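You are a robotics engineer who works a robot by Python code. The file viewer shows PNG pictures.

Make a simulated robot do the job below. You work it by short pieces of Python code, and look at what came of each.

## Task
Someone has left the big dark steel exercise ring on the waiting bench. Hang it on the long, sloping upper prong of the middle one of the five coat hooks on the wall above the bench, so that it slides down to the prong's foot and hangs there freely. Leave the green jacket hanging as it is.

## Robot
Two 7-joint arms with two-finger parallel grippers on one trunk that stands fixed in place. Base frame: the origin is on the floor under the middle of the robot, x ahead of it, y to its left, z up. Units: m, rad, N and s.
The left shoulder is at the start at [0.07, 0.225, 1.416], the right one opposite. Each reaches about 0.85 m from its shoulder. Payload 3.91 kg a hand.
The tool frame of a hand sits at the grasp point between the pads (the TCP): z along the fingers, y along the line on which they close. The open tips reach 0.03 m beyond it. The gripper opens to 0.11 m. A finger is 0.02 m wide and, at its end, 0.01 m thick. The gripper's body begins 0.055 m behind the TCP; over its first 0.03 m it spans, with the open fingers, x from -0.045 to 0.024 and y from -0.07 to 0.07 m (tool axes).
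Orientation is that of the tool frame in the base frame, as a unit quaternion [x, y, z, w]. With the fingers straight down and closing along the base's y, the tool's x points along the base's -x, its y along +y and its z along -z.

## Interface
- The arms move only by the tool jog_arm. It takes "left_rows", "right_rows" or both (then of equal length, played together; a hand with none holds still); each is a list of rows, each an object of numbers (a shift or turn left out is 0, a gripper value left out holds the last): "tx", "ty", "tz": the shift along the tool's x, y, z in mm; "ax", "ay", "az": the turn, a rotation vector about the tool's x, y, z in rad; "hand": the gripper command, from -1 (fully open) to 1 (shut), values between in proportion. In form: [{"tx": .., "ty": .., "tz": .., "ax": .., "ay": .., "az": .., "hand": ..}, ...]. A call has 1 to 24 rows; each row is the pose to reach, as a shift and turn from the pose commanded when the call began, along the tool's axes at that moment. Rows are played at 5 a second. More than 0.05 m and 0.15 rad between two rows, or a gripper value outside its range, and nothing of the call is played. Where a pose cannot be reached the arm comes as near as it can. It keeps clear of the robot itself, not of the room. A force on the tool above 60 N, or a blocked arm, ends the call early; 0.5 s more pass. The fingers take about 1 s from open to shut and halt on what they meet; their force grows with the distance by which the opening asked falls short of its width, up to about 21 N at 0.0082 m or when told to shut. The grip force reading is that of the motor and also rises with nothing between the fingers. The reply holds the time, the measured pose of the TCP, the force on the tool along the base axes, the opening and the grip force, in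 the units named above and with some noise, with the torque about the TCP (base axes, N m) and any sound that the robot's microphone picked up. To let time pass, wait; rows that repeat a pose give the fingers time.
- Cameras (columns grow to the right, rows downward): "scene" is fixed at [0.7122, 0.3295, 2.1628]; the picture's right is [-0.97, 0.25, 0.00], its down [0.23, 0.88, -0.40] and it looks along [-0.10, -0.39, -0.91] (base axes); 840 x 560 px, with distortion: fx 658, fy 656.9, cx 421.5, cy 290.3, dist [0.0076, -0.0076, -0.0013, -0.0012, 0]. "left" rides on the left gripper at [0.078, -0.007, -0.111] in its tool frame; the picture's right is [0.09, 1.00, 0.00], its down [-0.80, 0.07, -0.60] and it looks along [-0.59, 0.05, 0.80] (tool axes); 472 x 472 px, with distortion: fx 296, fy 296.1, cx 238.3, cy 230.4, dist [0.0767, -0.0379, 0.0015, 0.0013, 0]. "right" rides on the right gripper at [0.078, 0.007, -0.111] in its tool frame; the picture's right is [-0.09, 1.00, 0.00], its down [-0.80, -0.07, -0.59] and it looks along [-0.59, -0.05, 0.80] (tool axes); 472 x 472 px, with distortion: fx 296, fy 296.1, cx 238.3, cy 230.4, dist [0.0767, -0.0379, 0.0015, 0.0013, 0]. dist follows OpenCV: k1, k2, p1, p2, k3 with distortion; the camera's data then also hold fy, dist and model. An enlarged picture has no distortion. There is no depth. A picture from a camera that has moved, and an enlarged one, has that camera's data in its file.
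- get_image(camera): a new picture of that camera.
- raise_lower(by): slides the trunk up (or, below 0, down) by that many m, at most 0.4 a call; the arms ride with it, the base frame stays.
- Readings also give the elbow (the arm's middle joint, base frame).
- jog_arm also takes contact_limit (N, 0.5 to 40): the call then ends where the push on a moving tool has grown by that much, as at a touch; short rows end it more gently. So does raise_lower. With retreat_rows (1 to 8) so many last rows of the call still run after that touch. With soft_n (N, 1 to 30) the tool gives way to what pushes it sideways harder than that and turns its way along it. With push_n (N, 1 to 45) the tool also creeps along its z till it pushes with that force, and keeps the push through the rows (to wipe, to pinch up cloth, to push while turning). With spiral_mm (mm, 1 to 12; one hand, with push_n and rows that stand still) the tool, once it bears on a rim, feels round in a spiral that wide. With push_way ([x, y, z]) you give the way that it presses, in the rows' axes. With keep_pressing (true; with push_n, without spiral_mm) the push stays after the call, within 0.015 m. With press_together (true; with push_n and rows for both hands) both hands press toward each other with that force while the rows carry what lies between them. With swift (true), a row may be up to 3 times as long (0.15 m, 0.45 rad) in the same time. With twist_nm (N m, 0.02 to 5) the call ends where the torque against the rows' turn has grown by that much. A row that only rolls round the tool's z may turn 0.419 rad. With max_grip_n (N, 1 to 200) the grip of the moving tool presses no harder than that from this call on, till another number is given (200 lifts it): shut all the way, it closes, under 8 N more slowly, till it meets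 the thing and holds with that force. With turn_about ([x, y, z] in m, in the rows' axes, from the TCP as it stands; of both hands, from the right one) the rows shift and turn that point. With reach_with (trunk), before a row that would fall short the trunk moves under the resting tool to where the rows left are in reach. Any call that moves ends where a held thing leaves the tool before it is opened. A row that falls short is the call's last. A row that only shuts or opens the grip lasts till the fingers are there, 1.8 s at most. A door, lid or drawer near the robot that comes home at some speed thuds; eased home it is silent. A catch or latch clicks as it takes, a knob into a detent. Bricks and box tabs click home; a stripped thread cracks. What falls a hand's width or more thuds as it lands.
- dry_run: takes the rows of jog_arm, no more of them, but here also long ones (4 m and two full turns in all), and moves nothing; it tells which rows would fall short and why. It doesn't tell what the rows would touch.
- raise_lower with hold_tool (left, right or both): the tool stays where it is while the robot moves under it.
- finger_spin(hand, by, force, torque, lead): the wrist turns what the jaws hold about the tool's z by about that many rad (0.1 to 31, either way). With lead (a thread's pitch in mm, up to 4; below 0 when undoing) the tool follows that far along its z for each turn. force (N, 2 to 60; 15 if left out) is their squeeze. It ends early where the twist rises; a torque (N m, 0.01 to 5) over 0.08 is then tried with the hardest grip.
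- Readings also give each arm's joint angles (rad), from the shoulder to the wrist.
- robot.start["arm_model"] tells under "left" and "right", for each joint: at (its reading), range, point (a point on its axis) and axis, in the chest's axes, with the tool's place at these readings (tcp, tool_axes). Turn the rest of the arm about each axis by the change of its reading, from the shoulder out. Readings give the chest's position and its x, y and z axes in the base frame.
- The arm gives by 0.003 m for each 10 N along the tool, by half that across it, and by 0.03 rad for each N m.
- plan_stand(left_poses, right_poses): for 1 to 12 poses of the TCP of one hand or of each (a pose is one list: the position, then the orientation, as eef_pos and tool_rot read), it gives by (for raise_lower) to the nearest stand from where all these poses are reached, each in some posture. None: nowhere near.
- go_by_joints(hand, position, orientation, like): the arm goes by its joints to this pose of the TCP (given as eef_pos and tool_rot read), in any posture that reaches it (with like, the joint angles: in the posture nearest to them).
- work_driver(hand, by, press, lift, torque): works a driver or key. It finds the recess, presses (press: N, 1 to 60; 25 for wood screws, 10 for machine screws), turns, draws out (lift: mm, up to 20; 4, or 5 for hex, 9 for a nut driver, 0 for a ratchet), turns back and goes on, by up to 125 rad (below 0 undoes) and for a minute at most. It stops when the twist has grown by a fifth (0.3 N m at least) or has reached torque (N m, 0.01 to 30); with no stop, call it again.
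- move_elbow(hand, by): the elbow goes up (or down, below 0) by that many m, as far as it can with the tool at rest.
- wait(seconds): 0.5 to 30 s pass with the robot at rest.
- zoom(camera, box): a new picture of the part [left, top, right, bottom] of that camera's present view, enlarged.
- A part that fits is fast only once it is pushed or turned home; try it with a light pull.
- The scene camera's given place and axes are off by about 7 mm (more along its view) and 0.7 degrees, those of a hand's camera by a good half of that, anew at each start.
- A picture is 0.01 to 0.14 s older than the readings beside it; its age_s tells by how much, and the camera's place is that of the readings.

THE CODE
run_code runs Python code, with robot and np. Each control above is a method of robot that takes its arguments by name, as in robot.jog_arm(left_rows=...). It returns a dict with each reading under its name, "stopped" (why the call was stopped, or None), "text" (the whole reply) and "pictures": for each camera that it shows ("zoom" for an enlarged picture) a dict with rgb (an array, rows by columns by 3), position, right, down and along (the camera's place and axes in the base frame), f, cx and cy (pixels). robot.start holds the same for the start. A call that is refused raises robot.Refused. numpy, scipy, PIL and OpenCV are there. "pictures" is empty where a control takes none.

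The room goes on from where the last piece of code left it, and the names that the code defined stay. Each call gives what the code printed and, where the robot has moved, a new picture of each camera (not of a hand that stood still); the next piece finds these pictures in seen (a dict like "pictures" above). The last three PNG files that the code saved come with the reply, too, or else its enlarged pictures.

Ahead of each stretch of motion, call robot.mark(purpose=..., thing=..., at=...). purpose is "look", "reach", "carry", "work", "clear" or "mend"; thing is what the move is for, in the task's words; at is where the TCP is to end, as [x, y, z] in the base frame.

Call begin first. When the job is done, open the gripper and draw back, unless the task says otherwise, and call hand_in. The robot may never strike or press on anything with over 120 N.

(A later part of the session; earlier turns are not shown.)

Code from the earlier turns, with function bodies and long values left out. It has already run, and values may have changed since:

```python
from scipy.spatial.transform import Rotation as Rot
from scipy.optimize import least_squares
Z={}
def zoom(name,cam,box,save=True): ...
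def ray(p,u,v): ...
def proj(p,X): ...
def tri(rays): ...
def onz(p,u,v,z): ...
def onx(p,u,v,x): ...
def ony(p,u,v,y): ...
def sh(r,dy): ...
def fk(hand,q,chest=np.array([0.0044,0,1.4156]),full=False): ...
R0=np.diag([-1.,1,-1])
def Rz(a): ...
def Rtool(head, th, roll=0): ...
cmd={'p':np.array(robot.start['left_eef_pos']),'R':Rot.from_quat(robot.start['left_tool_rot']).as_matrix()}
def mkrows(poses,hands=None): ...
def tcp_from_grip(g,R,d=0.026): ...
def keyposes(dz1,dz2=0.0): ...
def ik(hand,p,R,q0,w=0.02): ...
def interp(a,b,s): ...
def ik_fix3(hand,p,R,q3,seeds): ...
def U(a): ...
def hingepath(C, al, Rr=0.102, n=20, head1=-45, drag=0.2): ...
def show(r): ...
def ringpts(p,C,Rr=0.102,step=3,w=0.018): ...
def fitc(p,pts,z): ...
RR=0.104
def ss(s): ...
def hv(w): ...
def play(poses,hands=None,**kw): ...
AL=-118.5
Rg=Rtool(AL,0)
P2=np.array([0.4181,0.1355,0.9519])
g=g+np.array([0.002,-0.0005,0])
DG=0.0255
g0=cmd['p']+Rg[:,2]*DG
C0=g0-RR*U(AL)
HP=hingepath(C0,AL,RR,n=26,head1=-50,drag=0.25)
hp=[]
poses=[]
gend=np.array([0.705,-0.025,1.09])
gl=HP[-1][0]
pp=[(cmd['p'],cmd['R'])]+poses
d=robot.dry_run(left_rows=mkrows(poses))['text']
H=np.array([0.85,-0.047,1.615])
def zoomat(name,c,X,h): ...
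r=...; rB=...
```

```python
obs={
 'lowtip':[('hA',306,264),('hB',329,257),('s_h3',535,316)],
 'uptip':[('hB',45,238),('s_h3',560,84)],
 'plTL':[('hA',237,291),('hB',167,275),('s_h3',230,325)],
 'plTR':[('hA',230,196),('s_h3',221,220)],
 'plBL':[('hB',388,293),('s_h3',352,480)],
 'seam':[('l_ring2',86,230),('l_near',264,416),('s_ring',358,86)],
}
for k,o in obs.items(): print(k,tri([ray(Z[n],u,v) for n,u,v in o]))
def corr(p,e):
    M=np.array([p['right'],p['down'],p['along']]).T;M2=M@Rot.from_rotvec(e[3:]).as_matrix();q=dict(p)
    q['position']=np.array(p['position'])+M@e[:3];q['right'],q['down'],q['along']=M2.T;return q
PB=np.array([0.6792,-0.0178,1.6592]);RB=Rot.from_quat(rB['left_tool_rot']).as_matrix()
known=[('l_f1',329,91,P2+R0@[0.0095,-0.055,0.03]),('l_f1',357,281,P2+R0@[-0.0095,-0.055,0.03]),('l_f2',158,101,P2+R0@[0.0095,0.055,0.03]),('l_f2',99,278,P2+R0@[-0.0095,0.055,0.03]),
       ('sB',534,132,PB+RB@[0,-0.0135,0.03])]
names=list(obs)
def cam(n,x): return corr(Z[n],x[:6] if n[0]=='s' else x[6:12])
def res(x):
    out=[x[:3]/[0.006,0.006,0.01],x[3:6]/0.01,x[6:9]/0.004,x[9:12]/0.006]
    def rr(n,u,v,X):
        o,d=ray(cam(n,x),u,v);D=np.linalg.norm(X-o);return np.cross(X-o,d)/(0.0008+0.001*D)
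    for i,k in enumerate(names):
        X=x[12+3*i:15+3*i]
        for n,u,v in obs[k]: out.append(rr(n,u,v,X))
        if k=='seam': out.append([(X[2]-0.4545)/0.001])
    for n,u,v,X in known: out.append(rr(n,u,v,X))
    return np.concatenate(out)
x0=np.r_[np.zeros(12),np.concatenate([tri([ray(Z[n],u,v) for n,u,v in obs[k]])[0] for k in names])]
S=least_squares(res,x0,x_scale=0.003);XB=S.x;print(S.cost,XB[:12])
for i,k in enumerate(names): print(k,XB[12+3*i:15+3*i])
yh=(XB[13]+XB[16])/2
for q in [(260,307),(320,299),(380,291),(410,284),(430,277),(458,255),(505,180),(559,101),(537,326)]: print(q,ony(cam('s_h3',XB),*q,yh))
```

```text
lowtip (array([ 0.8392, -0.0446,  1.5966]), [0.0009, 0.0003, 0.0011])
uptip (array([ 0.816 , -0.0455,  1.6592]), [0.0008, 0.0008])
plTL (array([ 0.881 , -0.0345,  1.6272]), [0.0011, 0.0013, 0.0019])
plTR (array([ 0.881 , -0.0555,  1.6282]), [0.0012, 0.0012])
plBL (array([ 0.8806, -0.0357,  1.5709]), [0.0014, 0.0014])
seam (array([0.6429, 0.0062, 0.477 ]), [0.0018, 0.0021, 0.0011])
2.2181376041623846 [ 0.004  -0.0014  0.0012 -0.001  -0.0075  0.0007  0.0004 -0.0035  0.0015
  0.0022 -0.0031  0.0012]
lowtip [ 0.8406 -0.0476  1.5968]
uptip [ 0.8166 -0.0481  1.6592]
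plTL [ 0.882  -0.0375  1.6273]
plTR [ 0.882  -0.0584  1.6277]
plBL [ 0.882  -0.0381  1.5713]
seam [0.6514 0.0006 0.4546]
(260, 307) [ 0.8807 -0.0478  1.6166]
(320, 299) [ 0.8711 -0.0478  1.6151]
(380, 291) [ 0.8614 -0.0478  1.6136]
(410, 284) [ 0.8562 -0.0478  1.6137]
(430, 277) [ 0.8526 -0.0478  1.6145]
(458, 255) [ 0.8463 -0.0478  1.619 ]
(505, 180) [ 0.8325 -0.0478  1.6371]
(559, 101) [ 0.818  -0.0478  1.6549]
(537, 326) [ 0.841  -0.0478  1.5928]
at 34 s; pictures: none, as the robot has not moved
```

```python
pl=corr(seen['left'],XB[6:12]);o,d=ray(pl,325,49);o=RB.T@(o-PB);d=RB.T@d;print('vertex in tool',o+d*(DG-o[2])/d[2])
Tt=np.array([0.0443,0.0102,DG])
Rh=Rtool(-5,90,-27)
T0=cmd['p']+cmd['R']@Tt;print(T0)
from scipy.interpolate import CubicSpline
W=np.array([T0,[0.75,-0.052,1.674],[0.80,-0.048,1.683],[0.83,-0.048,1.675],[0.851,-0.048,1.654],[0.860,-0.048,1.636]])
L=np.r_[0,np.cumsum(np.linalg.norm(np.diff(W,axis=0),axis=1))];cs=CubicSpline(L/L[-1],W,bc_type='natural')
poses=[];n=20
for i in range(1,n+1):
    s=ss(i/n);R=interp((T0,cmd['R']),(T0,Rh),ss(min(1,i/10)))[1];poses.append((cs(s)-R@Tt,R))
fin=(np.array([0.863,-0.048,1.621])-Rh@Tt,Rh)
d=robot.dry_run(left_rows=mkrows(poses+[fin]))['text'];print(d,fin[0])
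if d.startswith('every'):
    robot.mark(purpose='carry',thing='the ring onto the upper prong of the middle coat hook',at=[float(v) for v in fin[0]])
    r=play(poses)
    zoom('sC','scene',[120,150,260,270]);zoomat('hC','left',np.array([0.855,-0.048,1.625]),70)
```

```text
vertex in tool [0.0691 0.0276 0.0255]
[ 0.6935 -0.0678  1.6508]
every row is in reach [ 0.8414 -0.0018  1.61  ]
{'stopped': None, 'time_s': 39.3, 'left_eef_pos': [0.837, -0.0019, 1.6243], 'left_tool_rot': [0.586, -0.398, 0.617, -0.343], 'left_force': [-0.1, 0.4, -1.1], 'left_ft_torque': [0.05, 0.0, 0.02], 'left_width': 0.0091, 'left_gripper_force': 20.7, 'left_joint angles': [1.564, -0.157, -0.564, 0.672, 0.079, -0.698, 2.55], 'left_elbow': [0.3674, 0.1672, 1.4526], 'trunk travel left (down, up)': [-0.931, 0.009], 'chest position': [0.0068, -0.0006, 1.4354]}
aim [ 0.8384 -0.0018  1.625 ] [ 0.5862 -0.3954  0.6184 -0.3428]
sC {'position': array([0.7122, 0.3295, 2.1628]), 'right': array([-0.9673,  0.2536,  0.    ]), 'down': array([ 0.2319,  0.8845, -0.4048]), 'along': array([-0.1027, -0.3916, -0.9144]), 'f': 3092.0, 'cx': 1504.8, 'cy': 658.6, 'age_s': 0.107, 'rgb': (564, 840, 3)}
hC {'position': array([ 0.7192, -0.0559,  1.6669]), 'right': array([-0.0493, -0.5245, -0.8499]), 'down': array([-0.5305,  0.7348, -0.4227]), 'along': array([ 0.8462,  0.43  , -0.3145]), 'f': 1011.1, 'cx': 48.8, 'cy': 609.4, 'age_s': 0.043, 'rgb': (472, 472, 3)}
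at 39 s; pictures: scene, left, sC.png, hC.png
```

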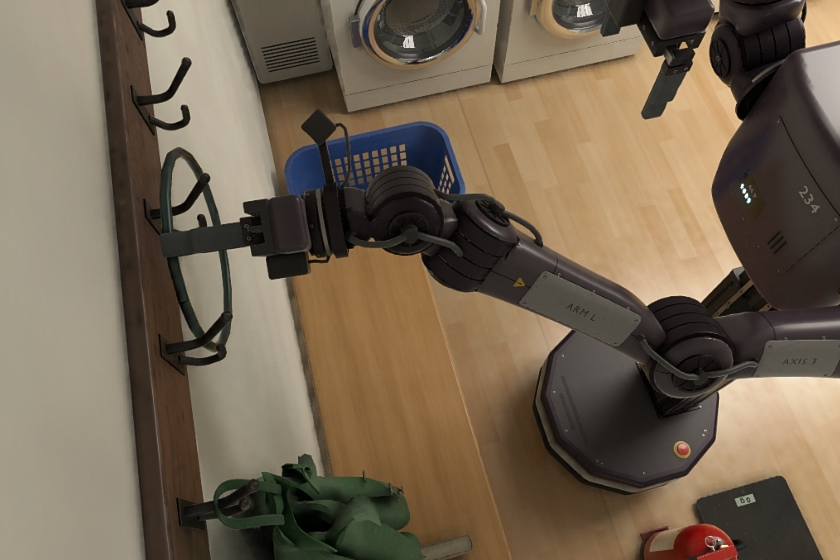

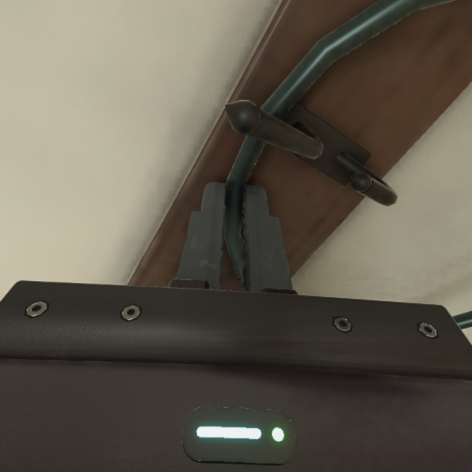

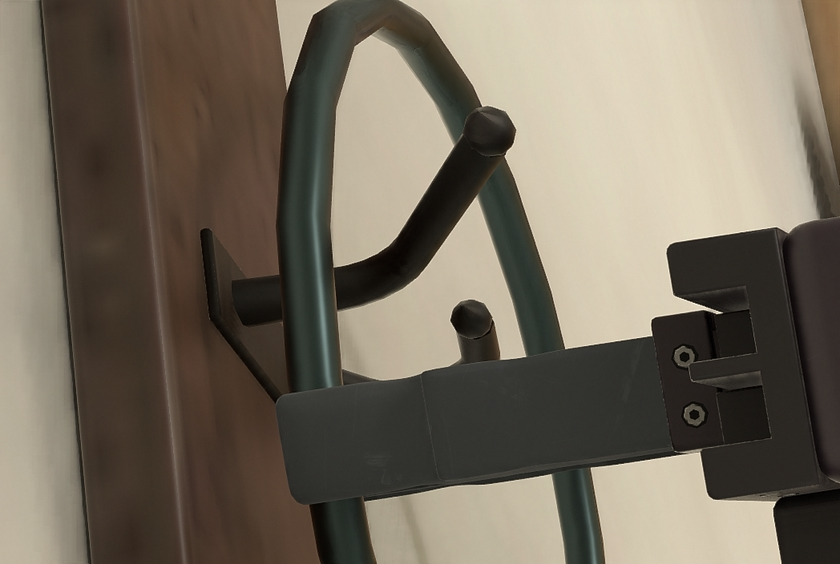

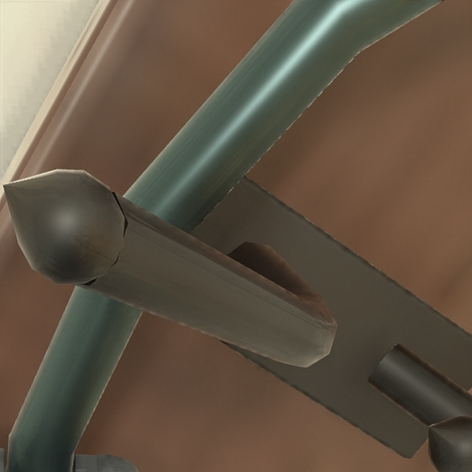

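```python
zs=[1.633,1.630,1.6275,1.6258,1.6246,1.6235,1.6225,1.6215,1.6205,1.6195,1.6185]
poses=[(np.array([0.860+0.003*min(1,(i+1)/3),-0.048,z])-Rh@Tt,Rh) for i,z in enumerate(zs)]
r=play(poses,contact_limit=2.0)
zoom('sD','scene',[120,150,260,270]);zoomat('hD','left',np.array([0.855,-0.048,1.62]),70);
print(np.array(r['left_eef_pos'])+Rot.from_quat(r['left_tool_rot']).as_matrix()@Tt)
```

```text
{'stopped': "stopped in row 11 (left hand): the force on the tool changed by as much as was asked; the commanded pose now lies on the row's line, as far along as the tool got", 'time_s': 42.0, 'left_eef_pos': [0.8395, -0.0025, 1.6103], 'left_tool_rot': [0.585, -0.398, 0.619, -0.342], 'left_force': [-1.2, 0.1, -0.2], 'left_ft_torque': [0.01, -0.01, -0.04], 'left_width': 0.0091, 'left_gripper_force': 21.2, 'left_joint angles': [1.536, -0.134, -0.607, 0.695, 0.073, -0.688, 2.595], 'left_elbow': [0.3674, 0.1703, 1.4416], 'trunk travel left (down, up)': [-0.931, 0.009], 'chest position': [0.0064, -0.0008, 1.437]}
aim [ 0.8414 -0.0018  1.6075] [ 0.5862 -0.3954  0.6184 -0.3428]
sD {'position': array([0.7122, 0.3295, 2.1628]), 'right': array([-0.9673,  0.2536,  0.    ]), 'down': array([ 0.2319,  0.8845, -0.4048]), 'along': array([-0.1027, -0.3916, -0.9144]), 'f': 3092.0, 'cx': 1504.8, 'cy': 658.6, 'age_s': 0.11, 'rgb': (564, 840, 3)}
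hD {'position': array([ 0.722 , -0.0572,  1.6508]), 'right': array([-0.048 , -0.5251, -0.8497]), 'down': array([-0.5305,  0.7342, -0.4237]), 'along': array([ 0.8463,  0.4305, -0.3137]), 'f': 1007.0, 'cx': 119.8, 'cy': 637.6, 'age_s': 0.045, 'rgb': (472, 472, 3)}
[ 0.8608 -0.0488  1.6212]
at 42 s; pictures: scene, left, sD.png, hD.png
```

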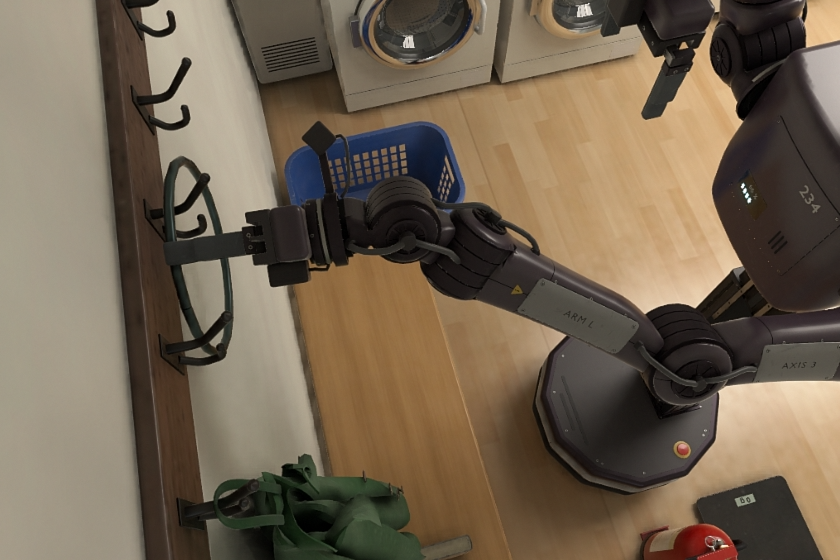

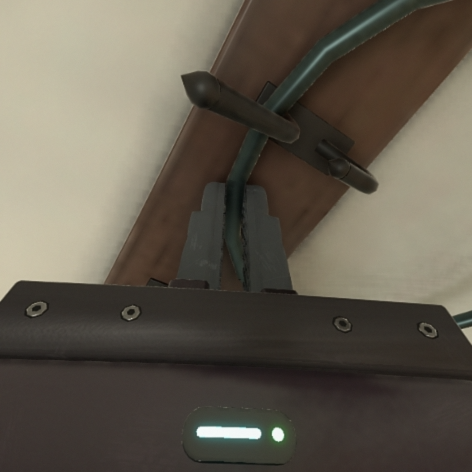

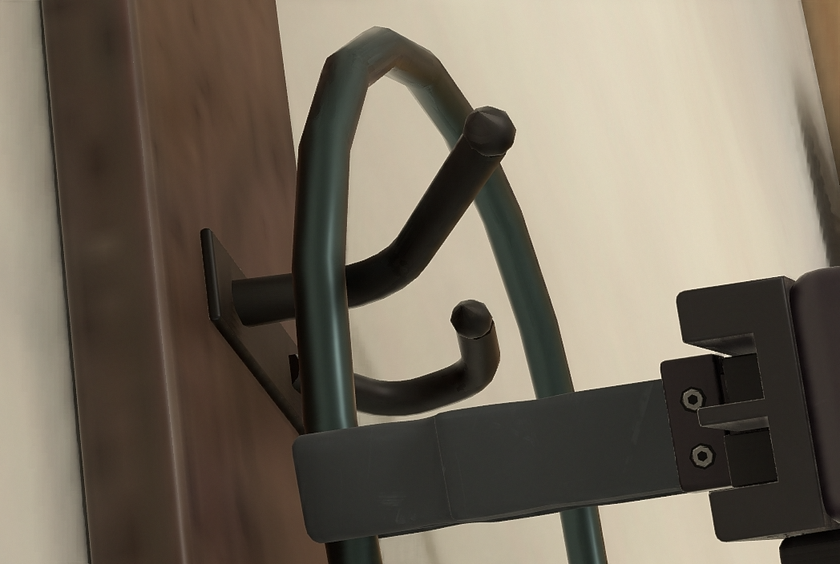

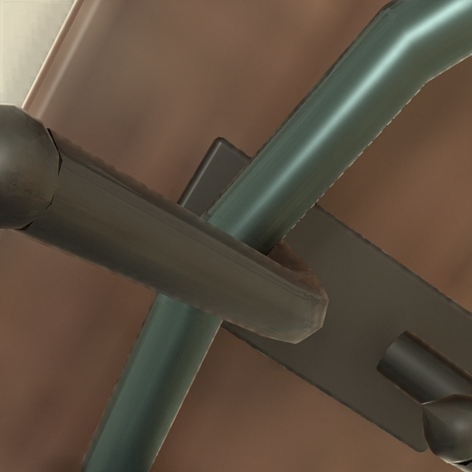

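```python
pe=cmd['p']-cmd['R'][:,2]*0.17
robot.mark(purpose='clear',thing='the ring on the middle coat hook',at=[float(v) for v in pe])
r=robot.jog_arm(left_rows=[{'hand':hv(0.03)}]);show(r)
if r['left_width']>0.022:
    rows=[];n=11
    for i in range(1,n+1):
        t=170*ss(i/n);rows.append({'tz':-t,'hand':hv(0.03) if t<75 else -1.0})
    r=robot.jog_arm(left_rows=rows);show(r);print(r['text'][-300:])
zoom('sE','scene',[120,150,260,270]);zoom('sE2','scene',[90,130,330,390]);
```

```text
{'stopped': None, 'time_s': 43.0, 'left_eef_pos': [0.8395, -0.0024, 1.6105], 'left_tool_rot': [0.585, -0.399, 0.618, -0.342], 'left_force': [0.4, 0.4, 0.4], 'left_mean force': [0.19, -0.16, -0.49], 'left_ft_torque': [-0.01, 0.01, 0.02], 'left_width': 0.0298, 'left_gripper_force': 0.0, 'left_joint angles': [1.538, -0.134, -0.607, 0.693, 0.072, -0.688, 2.595], 'left_elbow': [0.3674, 0.1703, 1.4416], 'trunk travel left (down, up)': [-0.931, 0.009], 'chest position': [0.0064, -0.0008, 1.437]}
{'stopped': None, 'time_s': 46.3, 'left_eef_pos': [0.6701, 0.0149, 1.6106], 'left_tool_rot': [0.586, -0.397, 0.618, -0.342], 'left_force': [0.1, 0.4, -0.3], 'left_ft_torque': [0.0, -0.03, 0.0], 'left_width': 0.11, 'left_gripper_force': 0.0, 'left_joint angles': [1.22, 0.108, -0.679, 1.634, 0.206, -1.23, 2.517], 'left_elbow': [0.3576, 0.2433, 1.3471], 'trunk travel left (down, up)': [-0.931, 0.009], 'chest position': [0.0064, -0.0015, 1.4371]}
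473, 1.511, 1.213, 2.009, -1.309]
right_elbow: [0.1321, -0.3263, 1.7114]
left joints allow a turn about the tool's z of: [6.283, -1.396]
trunk travel left (down, up): [-0.931, 0.009]
chest position: [0.0064, -0.0015, 1.4371]
chest axes: [[1.0, 0.0, -0.004], [0.0, 1.0, 0.0006], [0.004, -0.0006, 1.0]]
sE {'position': array([0.7122, 0.3295, 2.1628]), 'right': array([-0.9673,  0.2536,  0.    ]), 'down': array([ 0.2319,  0.8845, -0.4048]), 'along': array([-0.1027, -0.3916, -0.9144]), 'f': 3092.0, 'cx': 1504.8, 'cy': 658.6, 'age_s': 0.096, 'rgb': (564, 840, 3)}
sE2 {'position': array([0.7122, 0.3295, 2.1628]), 'right': array([-0.9673,  0.2536,  0.    ]), 'down': array([ 0.2319,  0.8845, -0.4048]), 'along': array([-0.1027, -0.3916, -0.9144]), 'f': 1427.0, 'cx': 877.3, 'cy': 347.5, 'age_s': 0.096, 'rgb': (564, 840, 3)}
at 46 s; pictures: scene, left, sE.png, sE2.png
```

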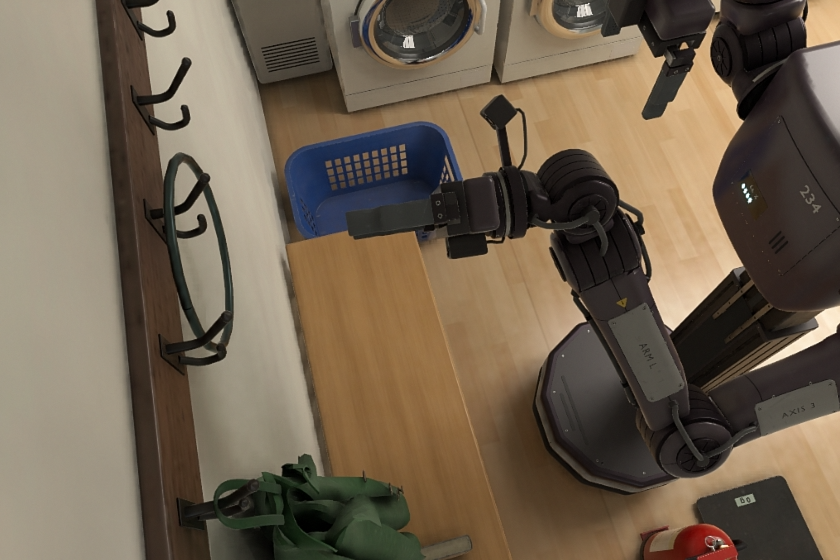

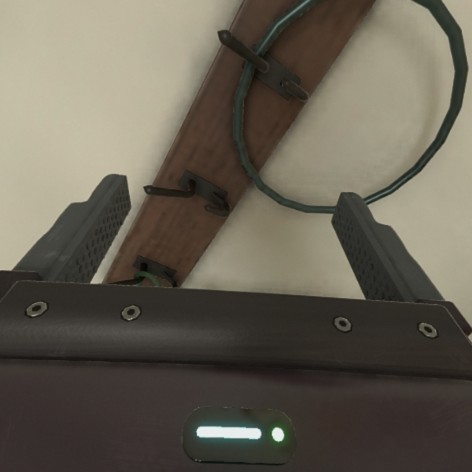

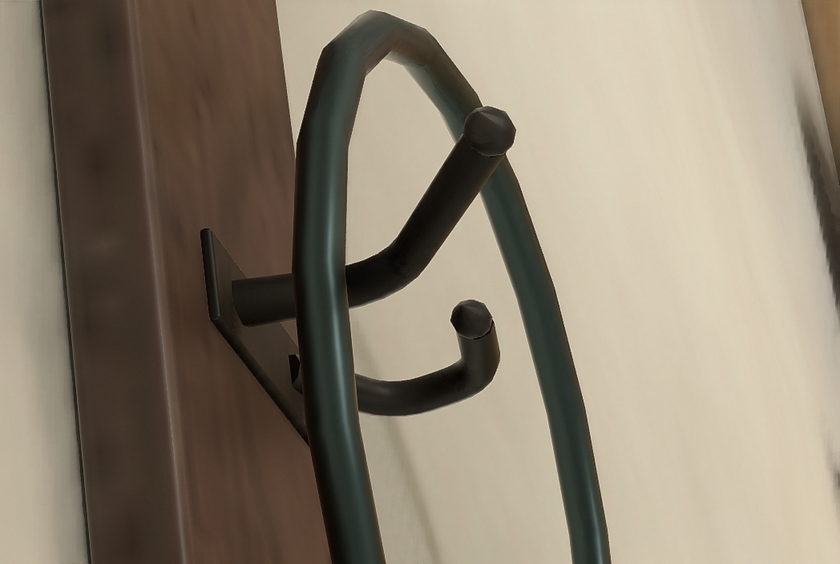

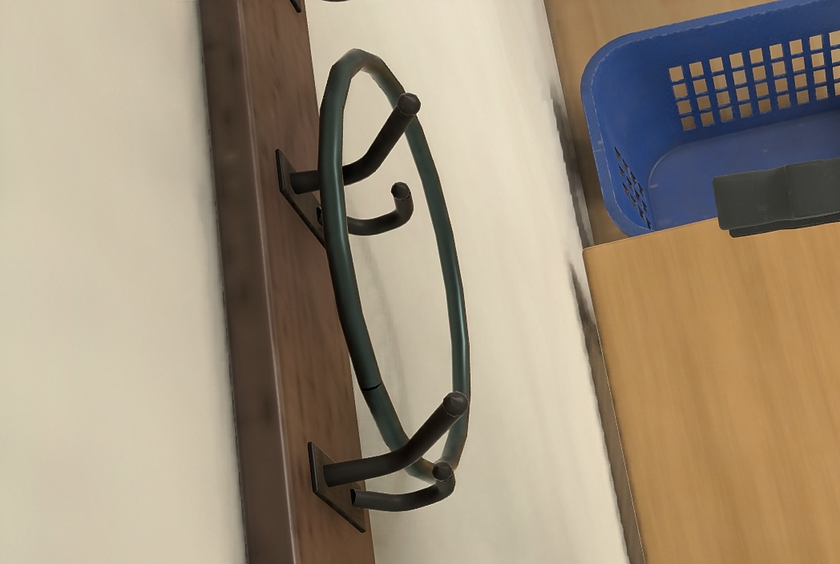

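```python
def topy():
    p=robot.zoom(camera='scene',box=[150,135,210,185])['pictures']['zoom'];im=p['rgb'].astype(float).mean(2)
    col=im[:,420:470].mean(1);return int(np.argmax(col<110))
print([topy() for _ in range(6)])
r=robot.wait(seconds=4)
print([topy() for _ in range(6)],r['time_s'])
zoom('s_jack2','scene',[150,420,450,560]);zoom('r_end','right',[260,65,430,235]);zoom('l_end','left',[200,0,472,272]);
```

```text
[202, 202, 202, 202, 202, 202]
[202, 202, 202, 202, 202, 202] 50.3
s_jack2 {'position': array([0.7122, 0.3295, 2.1628]), 'right': array([-0.9673,  0.2536,  0.    ]), 'down': array([ 0.2319,  0.8845, -0.4048]), 'along': array([-0.1027, -0.3916, -0.9144]), 'f': 1845.7, 'cx': 759.7, 'cy': -252.4, 'age_s': 0.09, 'rgb': (564, 840, 3)}
r_end {'position': array([ 0.2799, -0.1066,  1.7232]), 'right': array([0.0846, 0.9964, 0.0023]), 'down': array([ 0.8019, -0.0694,  0.5934]), 'along': array([ 0.5915, -0.0483, -0.8049]), 'f': 836.4, 'cx': -57.7, 'cy': 459.0, 'age_s': 0.044, 'rgb': (472, 472, 3)}
l_end {'position': array([ 0.5533, -0.0416,  1.6517]), 'right': array([-0.0492, -0.5303, -0.8464]), 'down': array([-0.5331,  0.7306, -0.4267]), 'along': array([ 0.8446,  0.4302, -0.3187]), 'f': 526.5, 'cx': 69.2, 'cy': 398.2, 'age_s': 0.025, 'rgb': (472, 472, 3)}
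at 50 s; pictures: scene, s_jack2.png, r_end.png, l_end.png
```

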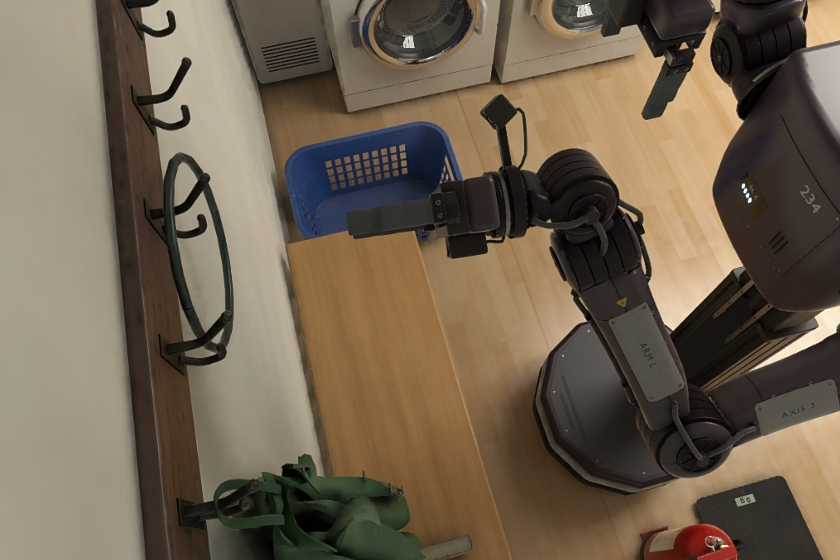

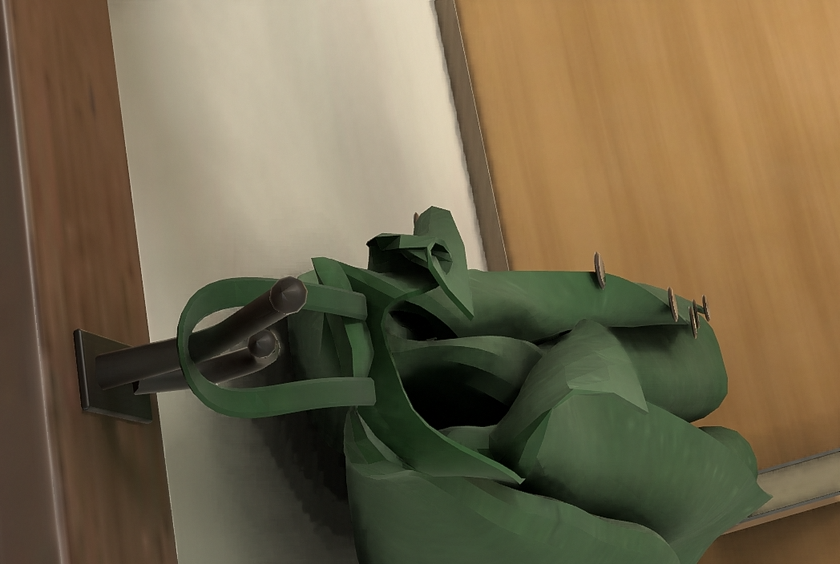

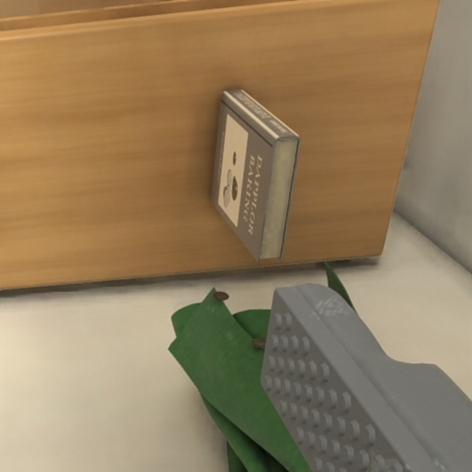

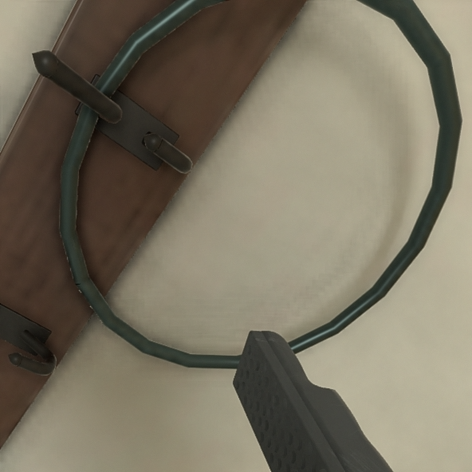

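Request:
hand_in()

```text
Handed in.
```

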